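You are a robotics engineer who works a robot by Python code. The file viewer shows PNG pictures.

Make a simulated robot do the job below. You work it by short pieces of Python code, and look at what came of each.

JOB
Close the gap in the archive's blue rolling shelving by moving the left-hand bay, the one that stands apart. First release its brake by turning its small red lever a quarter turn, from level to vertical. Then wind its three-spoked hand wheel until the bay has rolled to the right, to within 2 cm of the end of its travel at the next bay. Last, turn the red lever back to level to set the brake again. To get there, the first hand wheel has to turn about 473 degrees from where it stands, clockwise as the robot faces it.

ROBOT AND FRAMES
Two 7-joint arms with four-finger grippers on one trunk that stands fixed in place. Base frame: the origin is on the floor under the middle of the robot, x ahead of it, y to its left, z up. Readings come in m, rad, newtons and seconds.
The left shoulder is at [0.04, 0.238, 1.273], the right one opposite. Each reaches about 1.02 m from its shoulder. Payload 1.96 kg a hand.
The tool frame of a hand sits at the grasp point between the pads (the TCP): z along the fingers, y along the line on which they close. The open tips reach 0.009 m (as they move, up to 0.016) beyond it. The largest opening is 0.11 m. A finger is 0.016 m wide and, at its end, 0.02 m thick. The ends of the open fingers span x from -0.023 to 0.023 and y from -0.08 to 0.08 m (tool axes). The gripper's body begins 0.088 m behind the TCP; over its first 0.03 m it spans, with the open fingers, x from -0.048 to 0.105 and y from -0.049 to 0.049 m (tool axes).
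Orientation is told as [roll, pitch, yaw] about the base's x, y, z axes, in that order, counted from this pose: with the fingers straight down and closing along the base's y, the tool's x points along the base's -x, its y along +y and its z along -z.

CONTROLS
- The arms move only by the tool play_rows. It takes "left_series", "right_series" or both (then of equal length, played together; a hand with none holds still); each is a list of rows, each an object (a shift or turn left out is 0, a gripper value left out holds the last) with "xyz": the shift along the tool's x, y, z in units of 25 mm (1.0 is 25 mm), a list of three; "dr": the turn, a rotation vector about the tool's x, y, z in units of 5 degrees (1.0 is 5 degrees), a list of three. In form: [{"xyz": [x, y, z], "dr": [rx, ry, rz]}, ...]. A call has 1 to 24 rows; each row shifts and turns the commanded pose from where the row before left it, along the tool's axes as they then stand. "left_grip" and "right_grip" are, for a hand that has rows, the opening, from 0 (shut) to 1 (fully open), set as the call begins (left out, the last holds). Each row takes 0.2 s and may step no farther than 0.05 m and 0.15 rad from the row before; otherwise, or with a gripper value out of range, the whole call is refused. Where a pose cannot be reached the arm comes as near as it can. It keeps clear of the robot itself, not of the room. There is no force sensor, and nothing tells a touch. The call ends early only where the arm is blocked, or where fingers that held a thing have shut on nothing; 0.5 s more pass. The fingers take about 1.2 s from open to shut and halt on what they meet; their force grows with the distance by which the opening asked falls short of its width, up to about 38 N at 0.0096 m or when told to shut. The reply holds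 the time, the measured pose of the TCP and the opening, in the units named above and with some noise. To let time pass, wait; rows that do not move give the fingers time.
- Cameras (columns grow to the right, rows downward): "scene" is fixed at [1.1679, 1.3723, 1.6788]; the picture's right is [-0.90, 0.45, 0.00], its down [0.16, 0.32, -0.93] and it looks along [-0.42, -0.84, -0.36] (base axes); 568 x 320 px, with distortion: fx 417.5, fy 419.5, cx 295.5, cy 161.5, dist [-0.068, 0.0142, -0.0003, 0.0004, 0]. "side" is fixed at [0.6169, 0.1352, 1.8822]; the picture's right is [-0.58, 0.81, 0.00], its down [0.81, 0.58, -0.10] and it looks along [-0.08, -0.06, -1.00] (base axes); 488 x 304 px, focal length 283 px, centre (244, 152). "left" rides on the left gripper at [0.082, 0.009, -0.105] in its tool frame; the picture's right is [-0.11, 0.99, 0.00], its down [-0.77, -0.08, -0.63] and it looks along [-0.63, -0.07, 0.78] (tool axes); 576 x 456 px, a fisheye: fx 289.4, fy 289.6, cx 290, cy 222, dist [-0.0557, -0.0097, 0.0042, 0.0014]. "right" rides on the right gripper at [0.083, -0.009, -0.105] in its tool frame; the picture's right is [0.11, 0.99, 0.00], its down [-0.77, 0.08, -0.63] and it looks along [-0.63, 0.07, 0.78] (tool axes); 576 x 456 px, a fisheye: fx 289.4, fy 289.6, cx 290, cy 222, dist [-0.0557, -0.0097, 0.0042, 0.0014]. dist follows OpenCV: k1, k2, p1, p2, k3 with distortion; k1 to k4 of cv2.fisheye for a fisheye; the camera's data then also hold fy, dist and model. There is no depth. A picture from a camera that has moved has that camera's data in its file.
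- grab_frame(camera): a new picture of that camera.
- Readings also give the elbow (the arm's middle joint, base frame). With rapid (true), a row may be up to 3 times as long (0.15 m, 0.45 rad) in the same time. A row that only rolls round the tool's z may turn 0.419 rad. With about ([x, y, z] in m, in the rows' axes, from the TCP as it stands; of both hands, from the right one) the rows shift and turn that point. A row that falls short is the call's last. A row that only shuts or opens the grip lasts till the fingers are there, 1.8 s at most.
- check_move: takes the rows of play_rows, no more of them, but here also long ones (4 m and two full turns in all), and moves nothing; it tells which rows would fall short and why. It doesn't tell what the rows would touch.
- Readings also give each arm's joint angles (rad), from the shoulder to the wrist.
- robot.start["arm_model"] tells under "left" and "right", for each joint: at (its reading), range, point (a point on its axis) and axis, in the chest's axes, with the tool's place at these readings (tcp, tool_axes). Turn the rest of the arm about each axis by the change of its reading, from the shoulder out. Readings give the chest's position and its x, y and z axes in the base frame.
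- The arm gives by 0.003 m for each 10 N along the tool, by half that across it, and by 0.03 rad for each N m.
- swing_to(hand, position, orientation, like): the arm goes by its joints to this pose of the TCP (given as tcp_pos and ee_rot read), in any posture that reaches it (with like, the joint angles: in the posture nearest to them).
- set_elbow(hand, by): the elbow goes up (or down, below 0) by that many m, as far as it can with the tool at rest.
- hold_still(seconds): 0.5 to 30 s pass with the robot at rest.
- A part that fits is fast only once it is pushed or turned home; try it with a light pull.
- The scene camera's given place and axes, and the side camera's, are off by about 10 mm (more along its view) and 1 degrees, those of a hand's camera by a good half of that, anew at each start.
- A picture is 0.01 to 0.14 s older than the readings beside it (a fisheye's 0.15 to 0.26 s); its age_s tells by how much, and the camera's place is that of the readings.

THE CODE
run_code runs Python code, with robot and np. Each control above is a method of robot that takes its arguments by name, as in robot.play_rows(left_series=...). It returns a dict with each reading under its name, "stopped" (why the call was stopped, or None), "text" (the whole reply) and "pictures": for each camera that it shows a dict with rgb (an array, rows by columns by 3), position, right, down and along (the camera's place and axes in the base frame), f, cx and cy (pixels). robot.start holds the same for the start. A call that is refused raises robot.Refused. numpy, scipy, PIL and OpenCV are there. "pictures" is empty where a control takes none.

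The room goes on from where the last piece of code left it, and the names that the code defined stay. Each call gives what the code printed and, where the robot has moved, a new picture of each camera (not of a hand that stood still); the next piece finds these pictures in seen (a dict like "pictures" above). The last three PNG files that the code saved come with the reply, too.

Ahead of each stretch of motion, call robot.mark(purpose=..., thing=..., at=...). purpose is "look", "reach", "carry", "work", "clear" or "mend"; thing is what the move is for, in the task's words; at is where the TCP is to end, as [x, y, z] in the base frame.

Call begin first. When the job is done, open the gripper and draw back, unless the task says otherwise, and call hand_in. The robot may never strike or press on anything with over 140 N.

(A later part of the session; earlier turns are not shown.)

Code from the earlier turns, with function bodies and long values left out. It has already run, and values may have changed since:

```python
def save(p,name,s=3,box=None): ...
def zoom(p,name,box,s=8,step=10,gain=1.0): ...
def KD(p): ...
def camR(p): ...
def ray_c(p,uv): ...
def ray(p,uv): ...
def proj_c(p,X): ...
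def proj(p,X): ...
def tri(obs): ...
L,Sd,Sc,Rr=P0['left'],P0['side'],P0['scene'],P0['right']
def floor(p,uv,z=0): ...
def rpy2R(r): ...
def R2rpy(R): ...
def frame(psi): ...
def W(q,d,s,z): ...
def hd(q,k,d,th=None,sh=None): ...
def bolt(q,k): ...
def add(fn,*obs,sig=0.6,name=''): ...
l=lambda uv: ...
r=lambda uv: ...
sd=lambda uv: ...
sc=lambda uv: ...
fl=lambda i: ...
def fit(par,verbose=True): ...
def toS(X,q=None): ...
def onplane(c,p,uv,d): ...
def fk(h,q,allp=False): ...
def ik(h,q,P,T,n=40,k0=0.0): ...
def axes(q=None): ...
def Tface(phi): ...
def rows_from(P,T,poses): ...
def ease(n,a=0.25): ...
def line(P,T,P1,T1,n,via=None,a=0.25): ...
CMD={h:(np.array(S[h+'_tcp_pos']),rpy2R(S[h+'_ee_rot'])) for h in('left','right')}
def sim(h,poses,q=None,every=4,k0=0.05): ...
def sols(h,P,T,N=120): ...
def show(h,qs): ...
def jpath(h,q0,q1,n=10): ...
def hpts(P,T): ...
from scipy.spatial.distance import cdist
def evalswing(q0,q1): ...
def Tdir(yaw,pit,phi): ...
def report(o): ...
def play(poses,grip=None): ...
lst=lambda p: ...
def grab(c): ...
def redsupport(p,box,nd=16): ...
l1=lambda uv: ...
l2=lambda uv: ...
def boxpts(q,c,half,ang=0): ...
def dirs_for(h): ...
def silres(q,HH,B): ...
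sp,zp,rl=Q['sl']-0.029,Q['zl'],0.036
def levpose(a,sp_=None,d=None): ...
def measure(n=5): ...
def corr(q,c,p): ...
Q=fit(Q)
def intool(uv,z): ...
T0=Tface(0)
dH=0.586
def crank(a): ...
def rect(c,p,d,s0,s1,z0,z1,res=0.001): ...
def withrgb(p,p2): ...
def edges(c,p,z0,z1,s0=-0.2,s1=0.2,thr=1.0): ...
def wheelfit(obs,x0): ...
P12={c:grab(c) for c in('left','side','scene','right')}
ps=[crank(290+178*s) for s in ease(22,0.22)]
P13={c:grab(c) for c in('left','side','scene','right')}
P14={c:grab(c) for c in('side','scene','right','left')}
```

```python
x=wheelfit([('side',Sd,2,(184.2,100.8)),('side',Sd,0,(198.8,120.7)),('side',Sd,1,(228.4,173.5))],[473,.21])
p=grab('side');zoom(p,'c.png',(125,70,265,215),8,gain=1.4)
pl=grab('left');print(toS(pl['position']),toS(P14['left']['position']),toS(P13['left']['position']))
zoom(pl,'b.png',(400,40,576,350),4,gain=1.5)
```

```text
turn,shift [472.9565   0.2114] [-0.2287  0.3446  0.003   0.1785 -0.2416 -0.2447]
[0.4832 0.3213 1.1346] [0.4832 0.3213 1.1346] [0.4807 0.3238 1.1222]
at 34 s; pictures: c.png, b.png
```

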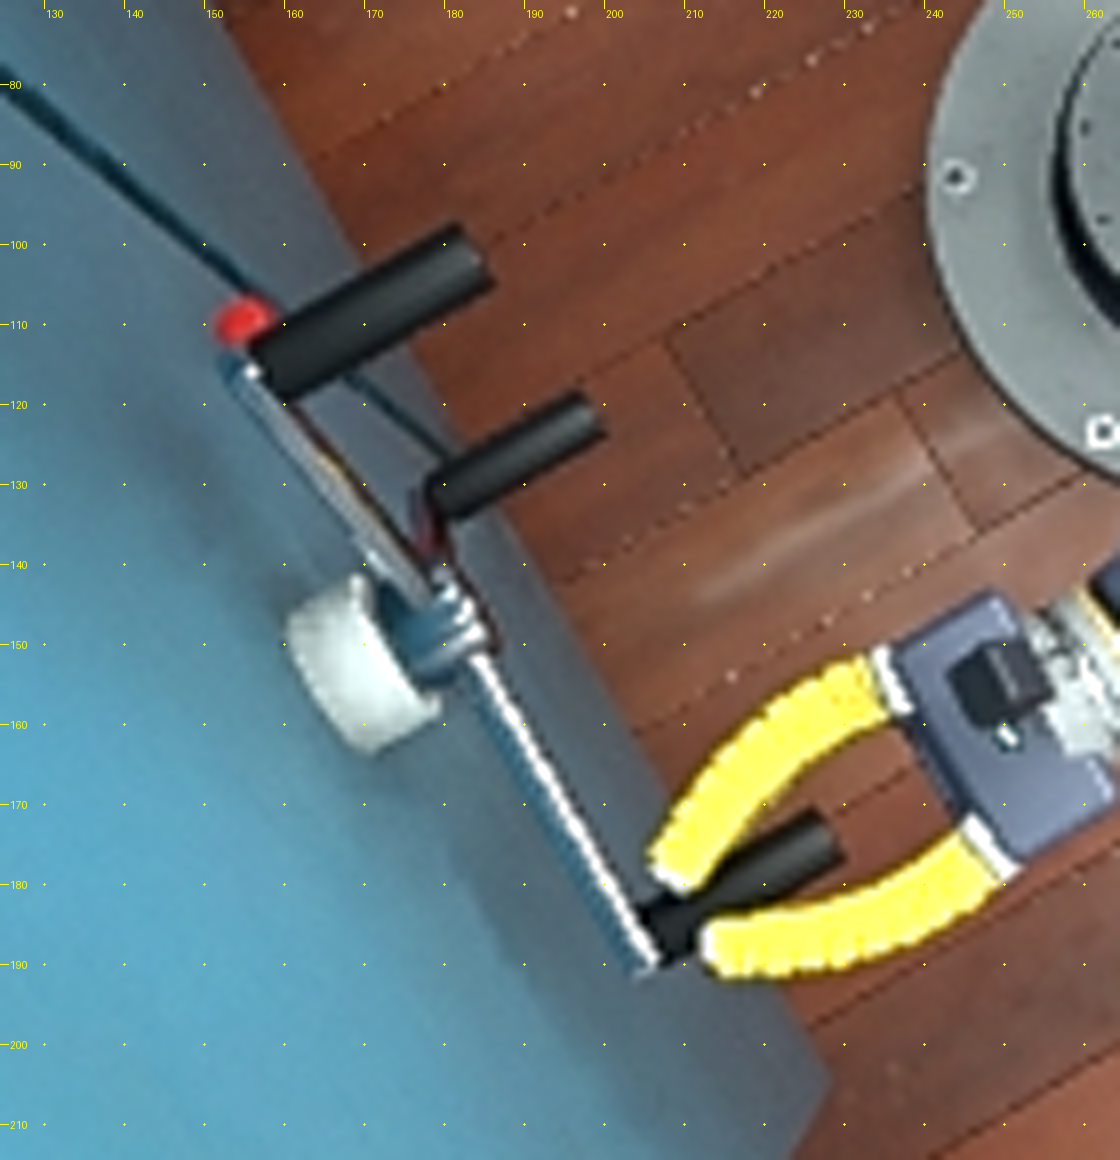

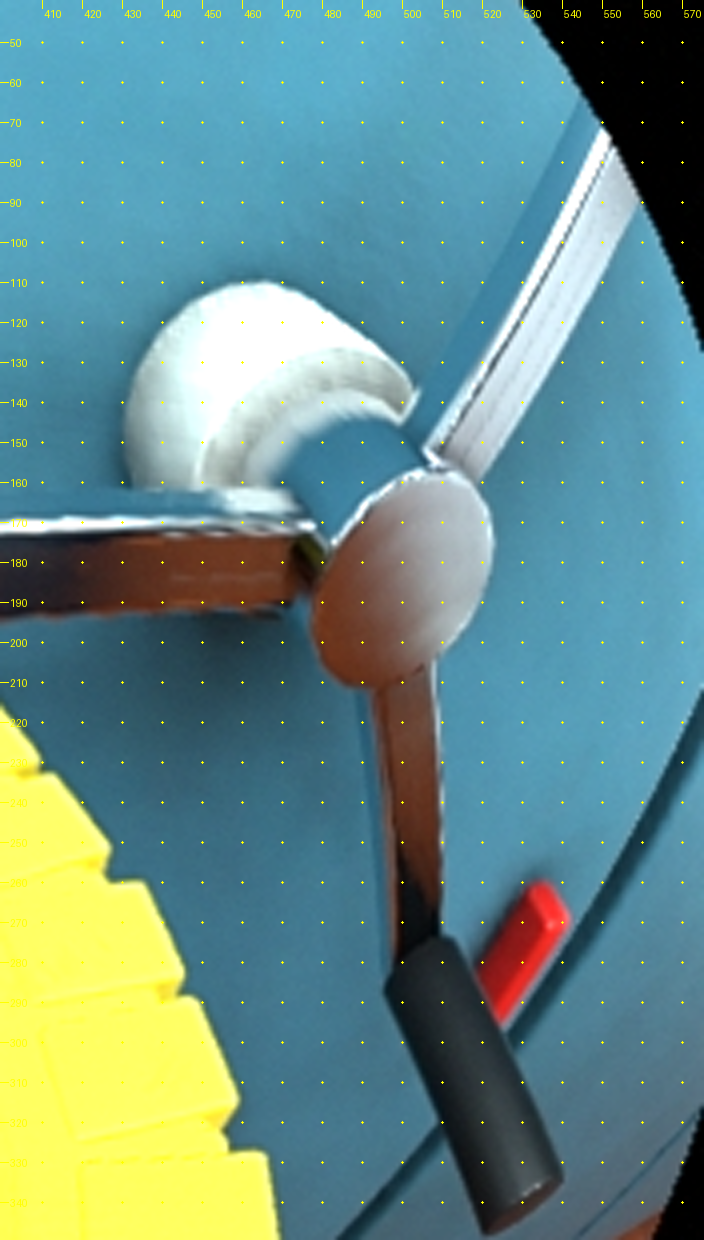

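```python
from scipy.interpolate import CubicSpline
sp2=0.2022-0.212;zp=0.8105;dL=0.6535
def bez(pts,n,a=0.25):
    from math import comb
    t=np.linspace(0,1,400)[:,None];m=len(pts)-1
    C=sum(comb(m,i)*(1-t)**(m-i)*t**i*np.array(p) for i,p in enumerate(pts))
    s=np.r_[0,np.cumsum(np.linalg.norm(np.diff(C,axis=0),axis=1))];s/=s[-1]
    return [np.array([np.interp(e,s,C[:,j]) for j in range(3)]) for e in ease(n,a)]
Pr=W(Q,dH,0.3298,1.0515);Pb=W(Q,0.508,0.325,1.048)
psA=[(Pr,T0),(Pr,T0),(Pr,T0)]+line(Pr,T0,Pb,T0,4,via=W(Q,0.53,0.3298,1.0515),a=0.3)
psB=[(p,T0) for p in bez([Pb,W(Q,0.485,0.25,1.0),W(Q,0.485,0.03,0.86),W(Q,0.48,sp2,zp+rl),W(Q,0.60,sp2,zp+rl)],17,0.2)]
psC=line(*psB[-1],*levpose(np.pi/2,sp2),4)
psD=[levpose(np.radians(90-91.5*s),sp2) for s in ease(14,0.2)]
WH2=np.array([hd(Q,k,d,Q['th']+np.radians(473),Q['sh']-0.212) for k in range(3) for d in np.linspace(.5387,.615,6)])
HPn=np.array([[x,y,z] for x in(-.023,0,.023) for y,z in((-.04,.016),(.04,.016),(-.025,.016),(.025,.016),(-.05,-.04),(.05,-.04))]+[[x,y,z] for x in(-.048,.03) for y in(-.05,0,.05) for z in(-.088,-.11,-.13)]+[[.105,y,z] for y in(-.01,.025) for z in(-.088,-.11,-.13)])
print([round(cdist(p+HPn@t.T,WH2).min(),3) for p,t in psB+psC+psD])
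sim('left',psA+psB+psC+psD,k0=0,every=6)
print(robot.check_move(left_series=rows_from(*CMD['left'],psA[-1:]+psB[::2]+psC[1::2]+psD[1::2]+[levpose(0,sp2,0.5)]))['text'])
```

```text
[0.023, 0.021, 0.023, 0.046, 0.077, 0.055, 0.035, 0.033, 0.04, 0.031, 0.041, 0.066, 0.091, 0.1, 0.1, 0.101, 0.101, 0.099, 0.097, 0.097, 0.097, 0.096, 0.095, 0.09, 0.071, 0.053, 0.04, 0.037, 0.036, 0.036, 0.049, 0.067, 0.084, 0.095, 0.096]
5 [ 1.27  0.73 -1.92  2.21 -0.23 -1.42 -0.86] 0.0 elbow [0.37 0.51 1.16] d_el 0.14
11 [ 1.07  0.53 -1.9   2.18 -0.24 -1.66 -0.88] 0.0 elbow [0.38 0.44 1.07] d_el 0.18
17 [ 0.82  0.14 -1.92  1.83 -0.31 -1.79 -0.86] 0.0 elbow [0.36 0.27 0.96] d_el 0.22
23 [ 0.85 -0.11 -1.92  1.37 -0.31 -1.58 -0.77] 0.0 elbow [0.36 0.16 0.98] d_el 0.27
29 [ 0.89 -0.16 -1.91  1.2  -0.34 -1.44 -0.64] 0.0 elbow [0.37 0.14 0.99] d_el 0.28
35 [ 0.77 -0.09 -1.72  1.19 -0.56 -1.28  0.07] 0.0 elbow [0.34 0.16 0.96] d_el 0.25
41 [ 0.68 -0.09 -1.6   1.13 -0.74 -1.15  0.69] 0.0 elbow [0.31 0.16 0.93] d_el 0.22
every row is in reach
at 34 s; pictures: scene, side
```

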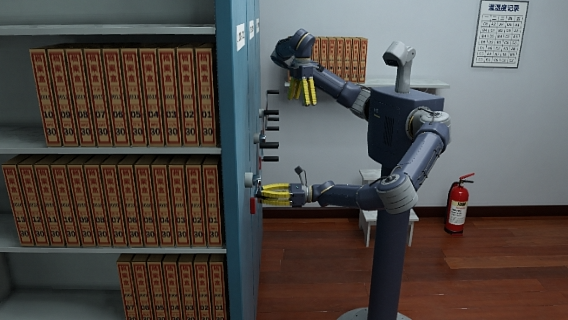

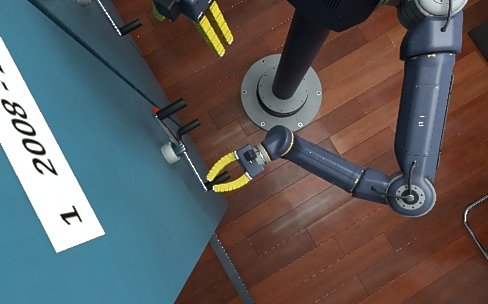

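```python
robot.mark(purpose='clear',thing='handle of the three-spoked hand wheel',at=lst(Pb))
o=play(psA,0.42)
if not o['stopped']:
    robot.mark(purpose='reach',thing='red brake lever of the left-hand bay',at=lst(levpose(np.pi/2,sp2)[0]))
    o=play(psB)
P15={c:grab(c) for c in('side','scene','right','left')}
zoom(P15['left'],'a.png',(200,80,380,290),5,gain=1.5)
print('right',edges('right',withrgb(Rr,P15['right']),0.85,1.0),'side',edges('side',P15['side'],1.2,1.4))
```

```text
t 35.7 stopped None tcpS [0.5066 0.3251 1.0463] err [-0.0014  0.0001 -0.0017] roterr [-0.0047  0.0011  0.0019] grip 0.0472 q [ 1.269  0.735 -1.923  2.227 -0.225 -1.442 -0.853] elS [0.1363 0.6176 1.1584]
t 39.5 stopped None tcpS [ 0.6002 -0.0087  0.8468] err [0.0002 0.0011 0.0003] roterr [-0.0068 -0.0001  0.0029] grip 0.0472 q [ 0.843 -0.103 -1.909  1.37  -0.316 -1.578 -0.771] elS [0.2636 0.2921 0.9771]
right [(0.1815, 1.2), (0.1785, 1.4), (0.175, 1.5), (0.1695, 1.3), (-0.0005, 1.1), (-0.016, 1.1), (-0.077, 15.5), (-0.086, 2.3), (-0.091, 3.7), (-0.109, 8.0)] side [(-0.0815, 7.1), (-0.111, 1.5)]
at 39 s; pictures: scene, left, side, a.png
```

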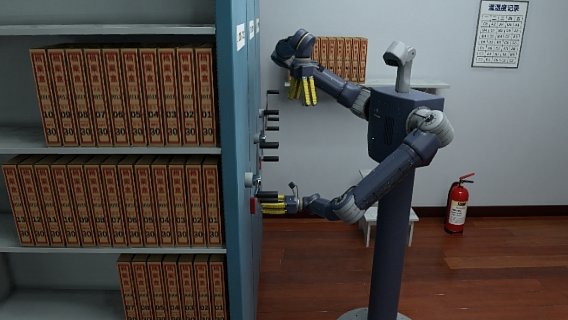

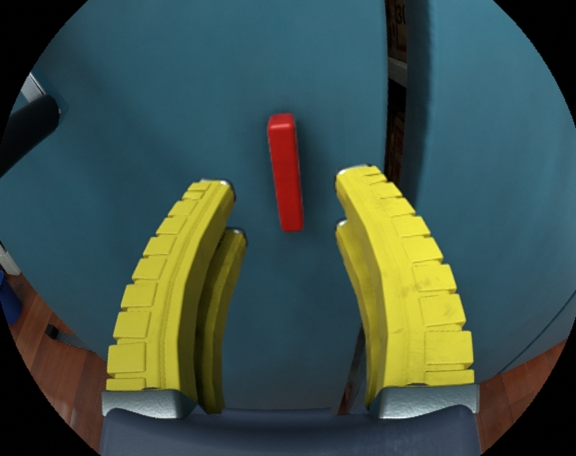

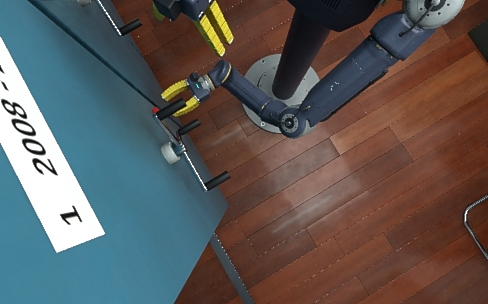

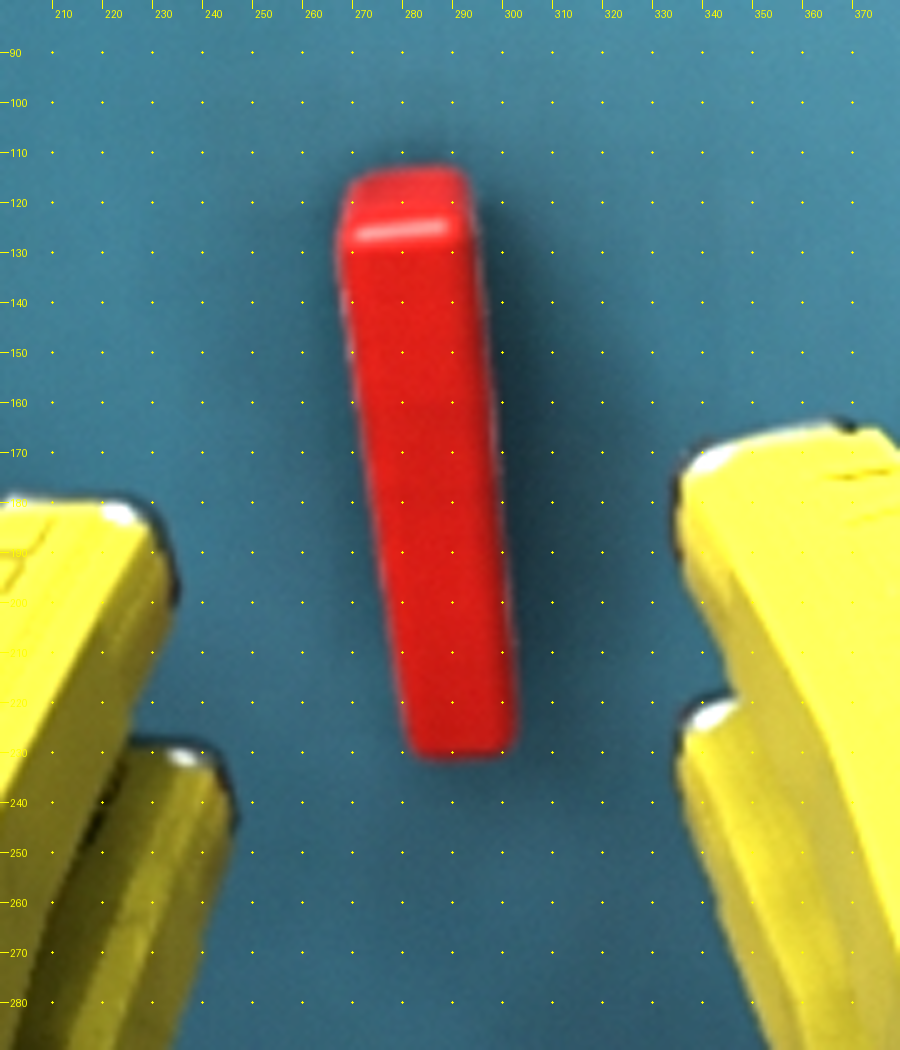

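```python
a_,b_=intool((280.7,125),0.0455),intool((292,231),0.0455);print(a_,b_)
off=(a_+b_)/2-np.array([0.029-rl,0,0.0455]);print(off)
assert np.abs(off).max()<0.005
sp2-=off[1]*0.7;zp+=off[0]*0.5
o=play(line(*CMD['left'],*levpose(np.pi/2,sp2),4,a=0.35))
o=play([CMD['left']],0.10)
P16={'left':grab('left')}
zoom(P16['left'],'b.png',(220,135,360,310),6,gain=1.6)
```

```text
[0.0328 0.0003 0.0455] [-0.0436 -0.001   0.0455]
[ 0.0016 -0.0003  0.    ]
t 40.6 stopped None tcpS [ 0.6536 -0.009   0.8472] err [ 0.0001  0.0005 -0.0001] roterr [-0.0088  0.0004  0.0029] grip 0.0472 q [ 0.899 -0.173 -1.923  1.192 -0.312 -1.456 -0.726] elS [0.2872 0.2644 0.9973]
t 41.6 stopped None tcpS [ 0.6534 -0.0089  0.8473] err [-0.0001  0.0006 -0.    ] roterr [-0.0058  0.0007  0.0039] grip 0.0154 q [ 0.899 -0.173 -1.922  1.194 -0.311 -1.456 -0.728] elS [0.287  0.2706 0.9956]
at 42 s; pictures: scene, left, side, b.png
```

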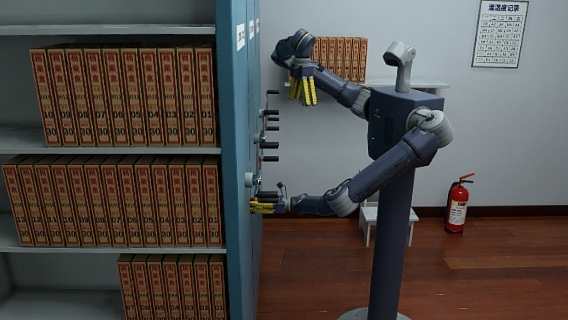

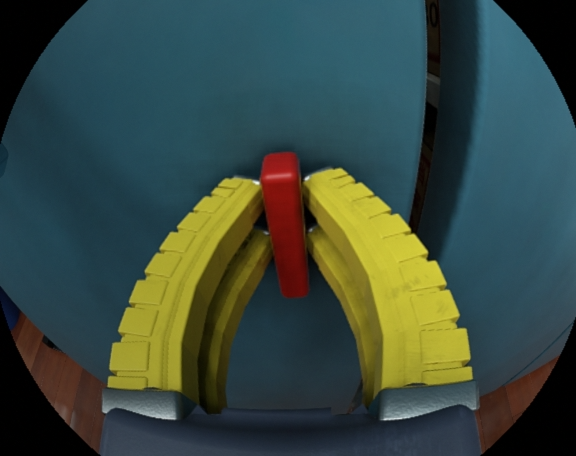

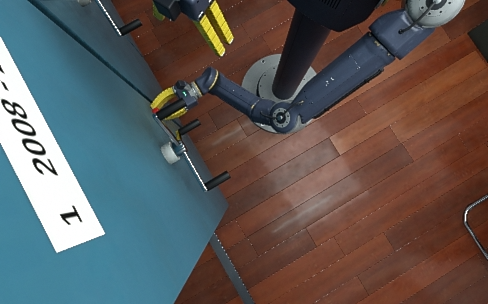

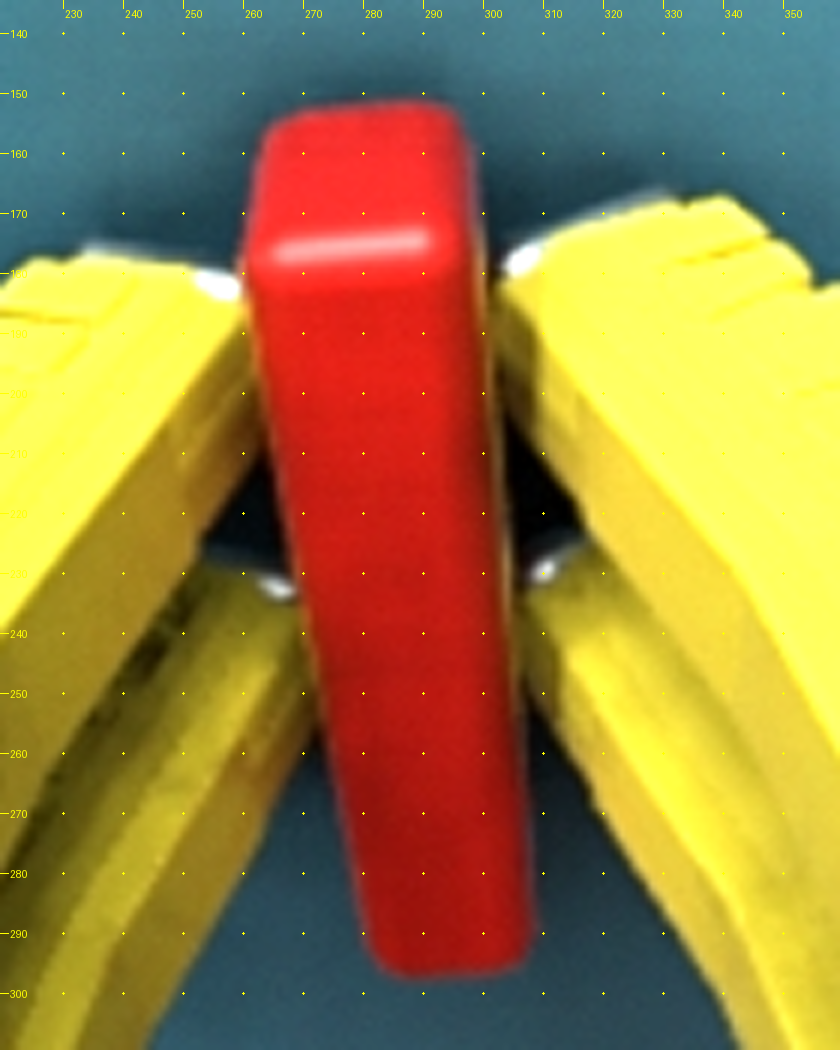

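```python
robot.mark(purpose='work',thing='red brake lever: turn from vertical back to level',at=lst(levpose(0,sp2)[0]))
o=play([levpose(np.radians(90-91*s),sp2) for s in ease(14,0.2)])
P17={c:grab(c) for c in('side','right','left')}
zoom(P17['left'],'b.png',(220,135,360,310),6,gain=1.6)
```

```text
t 44.7 stopped None tcpS [0.654  0.0279 0.8102] err [ 0.0005  0.0015 -0.0005] roterr [ 0.0025 -0.0032  0.0071] grip 0.0156 q [ 0.679 -0.093 -1.604  1.126 -0.737 -1.164  0.686] elS [0.2194 0.278  0.9326]
at 45 s; pictures: scene, left, side, b.png
```

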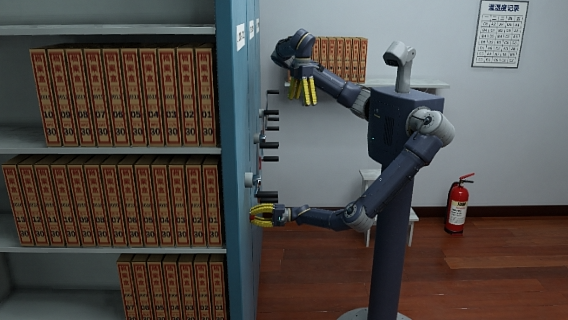

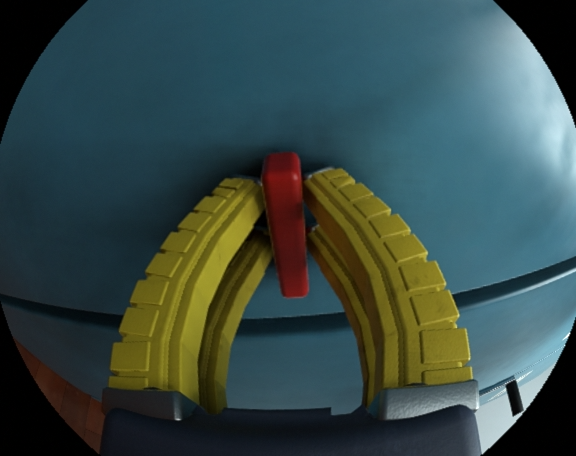

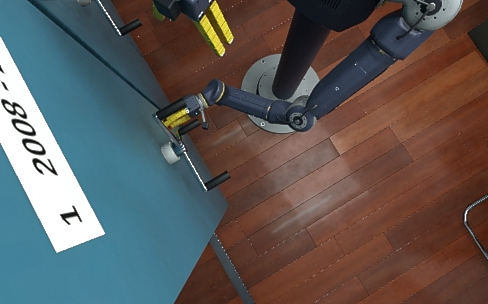

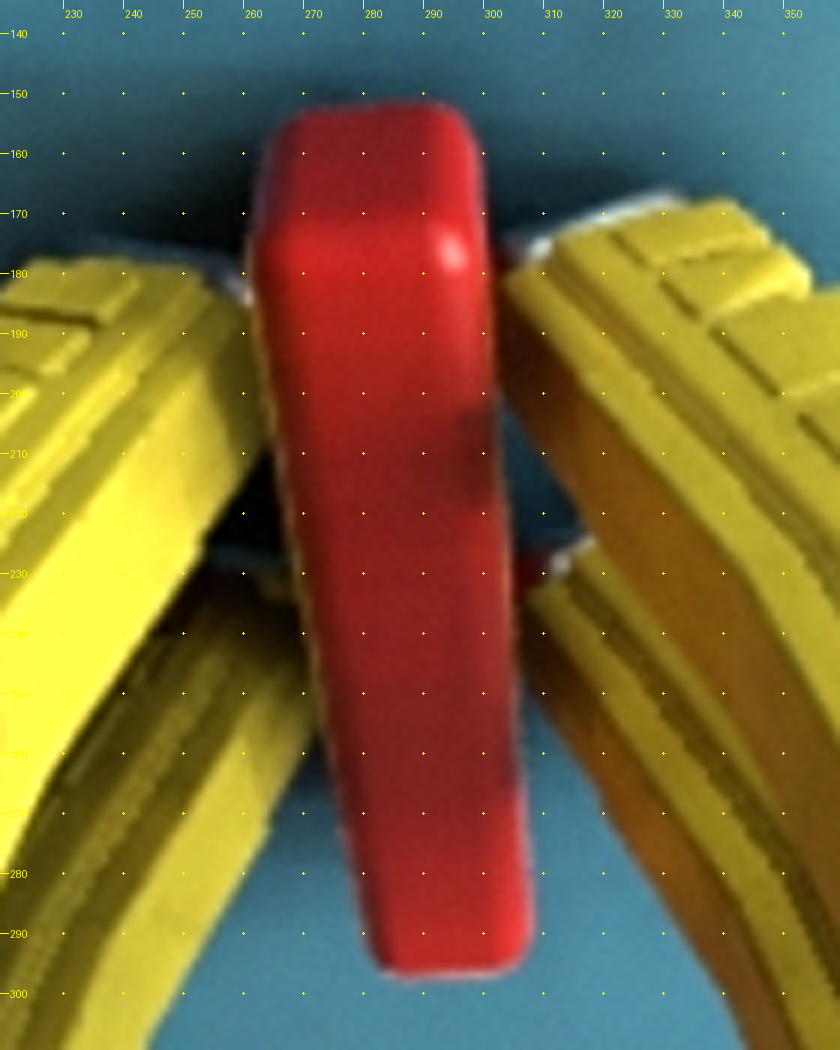

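```python
Pn,Tn=CMD['left'];Pe=W(Q,0.47,0.06,0.82)
ps=[(Pn+W(Q,-0.0002,0,0),Tn),(Pn+W(Q,-0.0005,0,0),Tn)]
ps+=line(*ps[-1],Pe,Tn,10,via=W(Q,0.54,sp2+rl,zp),a=0.35)
ck=robot.check_move(left_series=rows_from(*CMD['left'],ps))['text'];print(ck)
if 'every row' in ck:
    robot.mark(purpose='clear',thing='red brake lever',at=lst(Pe))
    o=play(ps,1.0)
    P18={c:grab(c) for c in('side','right','left','scene')}
    print('right',edges('right',withrgb(Rr,P18['right']),0.85,1.0,-0.2,-0.03),'side',edges('side',P18['side'],1.2,1.4))
    im,ss,zz=rect('left',P18['left'],Q['dl']-Q['ha'],-0.15,0.15,0.72,0.90,0.0003)
    m=(im[...,0].astype(float)-im[...,1])>35;ys,xs=np.nonzero(m);v=np.linalg.svd(np.stack([xs-xs.mean(),ys-ys.mean()],1),full_matrices=False)[2][0]
    print('lever angle',np.degrees(np.arctan(v[1]/v[0])))
    save(im,'a.png',1);save(P18['right'],'b.png',2);save(P18['scene'],'c.png',2)
```

```text
every row is in reach
t 48.6 stopped None tcpS [0.4708 0.0601 0.8203] err [0.0008 0.0001 0.0003] roterr [-0.0025  0.0008  0.0011] grip 0.1095 q [ 0.476  0.208 -1.635  1.707 -0.744 -1.405  0.52 ] elS [0.1007 0.3702 0.8806]
right [(-0.077, 16.3), (-0.0865, 2.4), (-0.0915, 4.2), (-0.1005, 1.1), (-0.1095, 7.9)] side [(-0.0815, 7.0), (-0.112, 1.5)]
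lever angle 0.4445746680124571
at 49 s; pictures: scene, left, side, a.png, b.png, c.png
```

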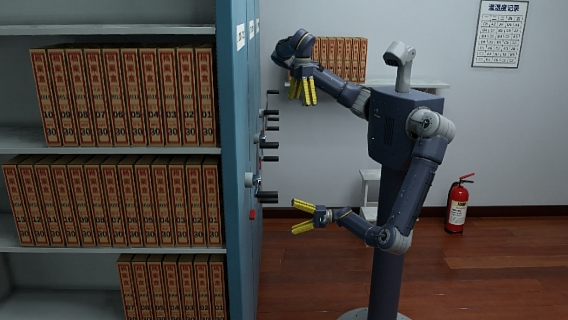

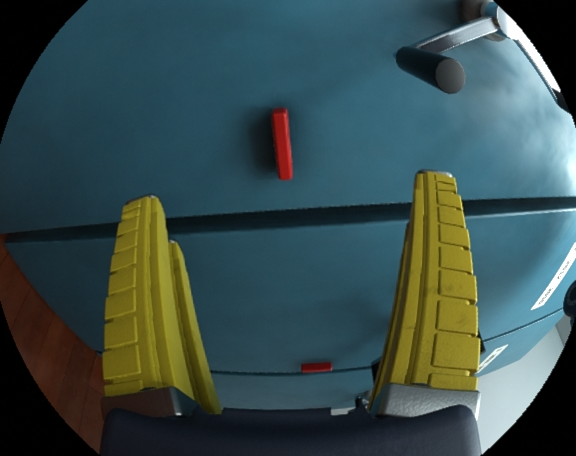

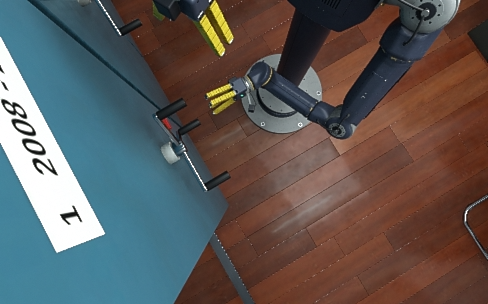

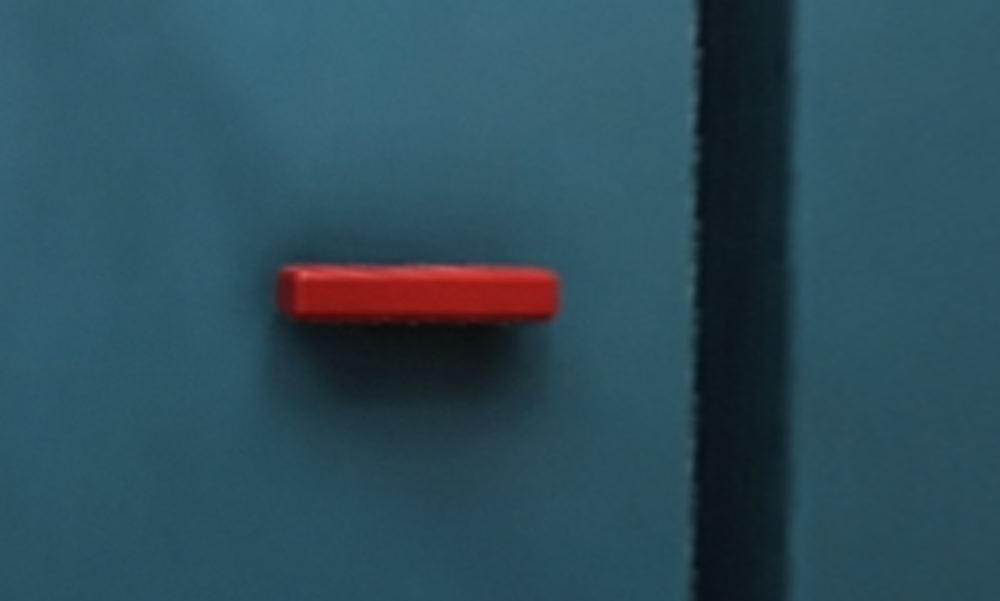

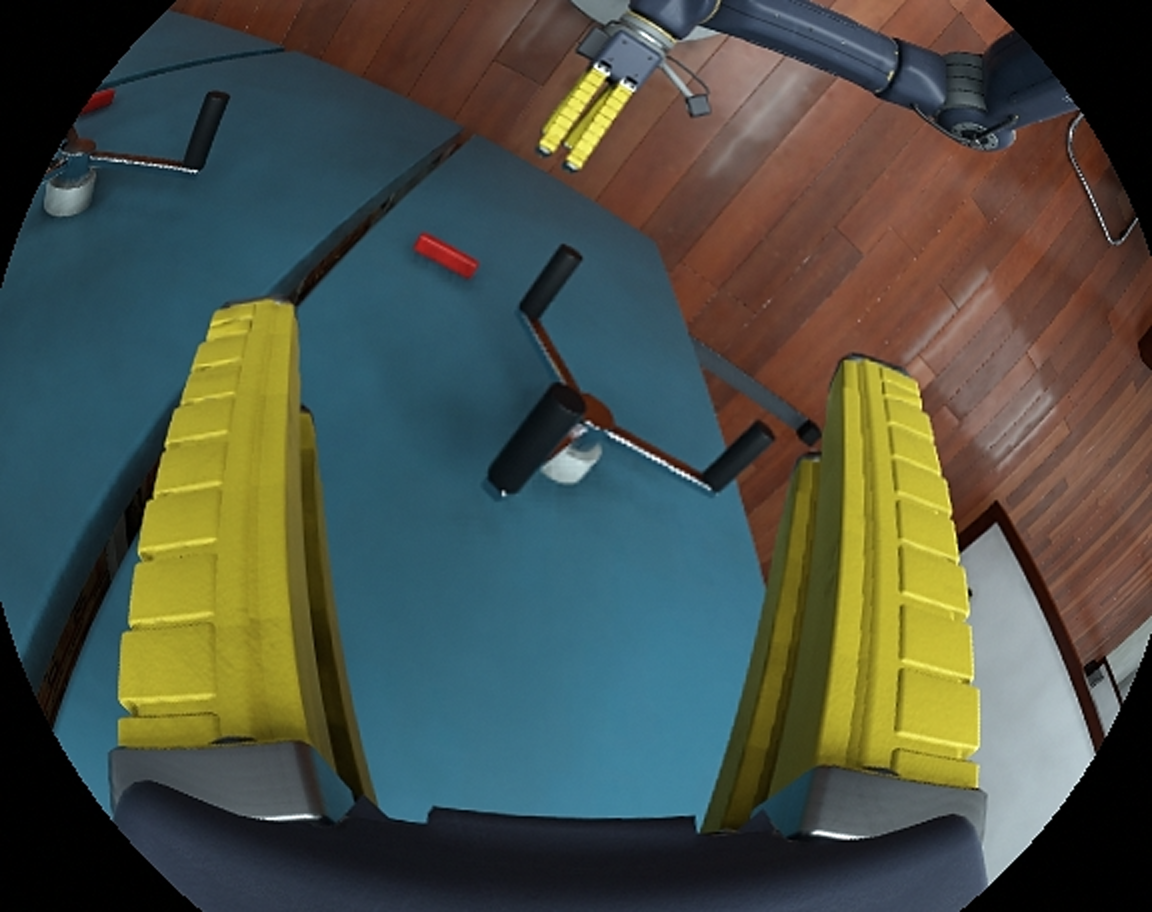

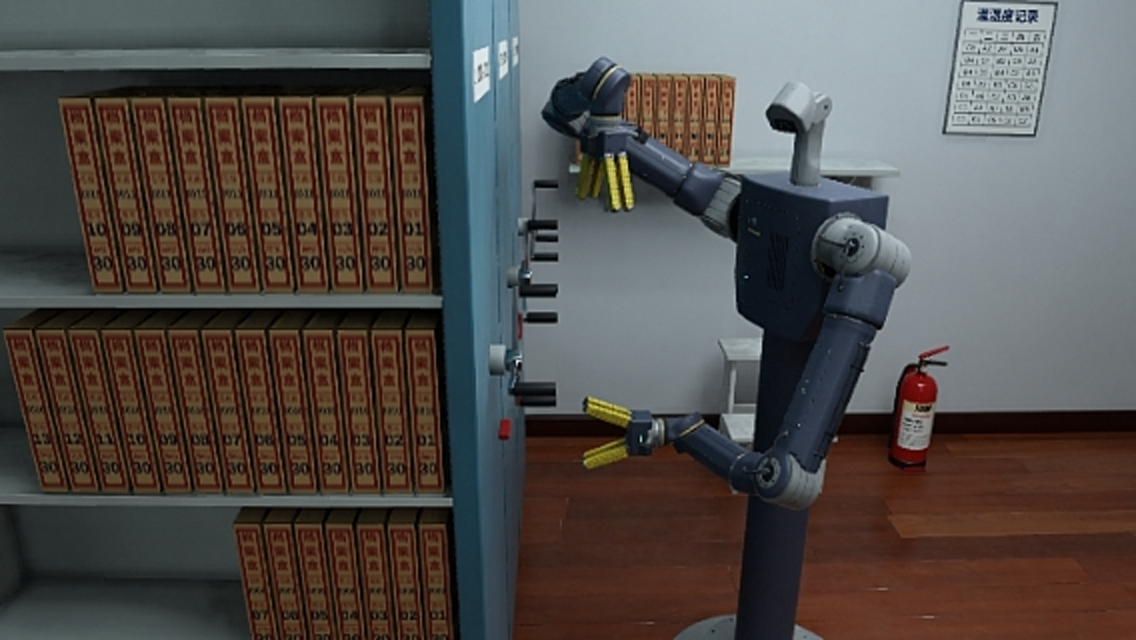

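Request:
hand_in()

```text
Handed in.
```

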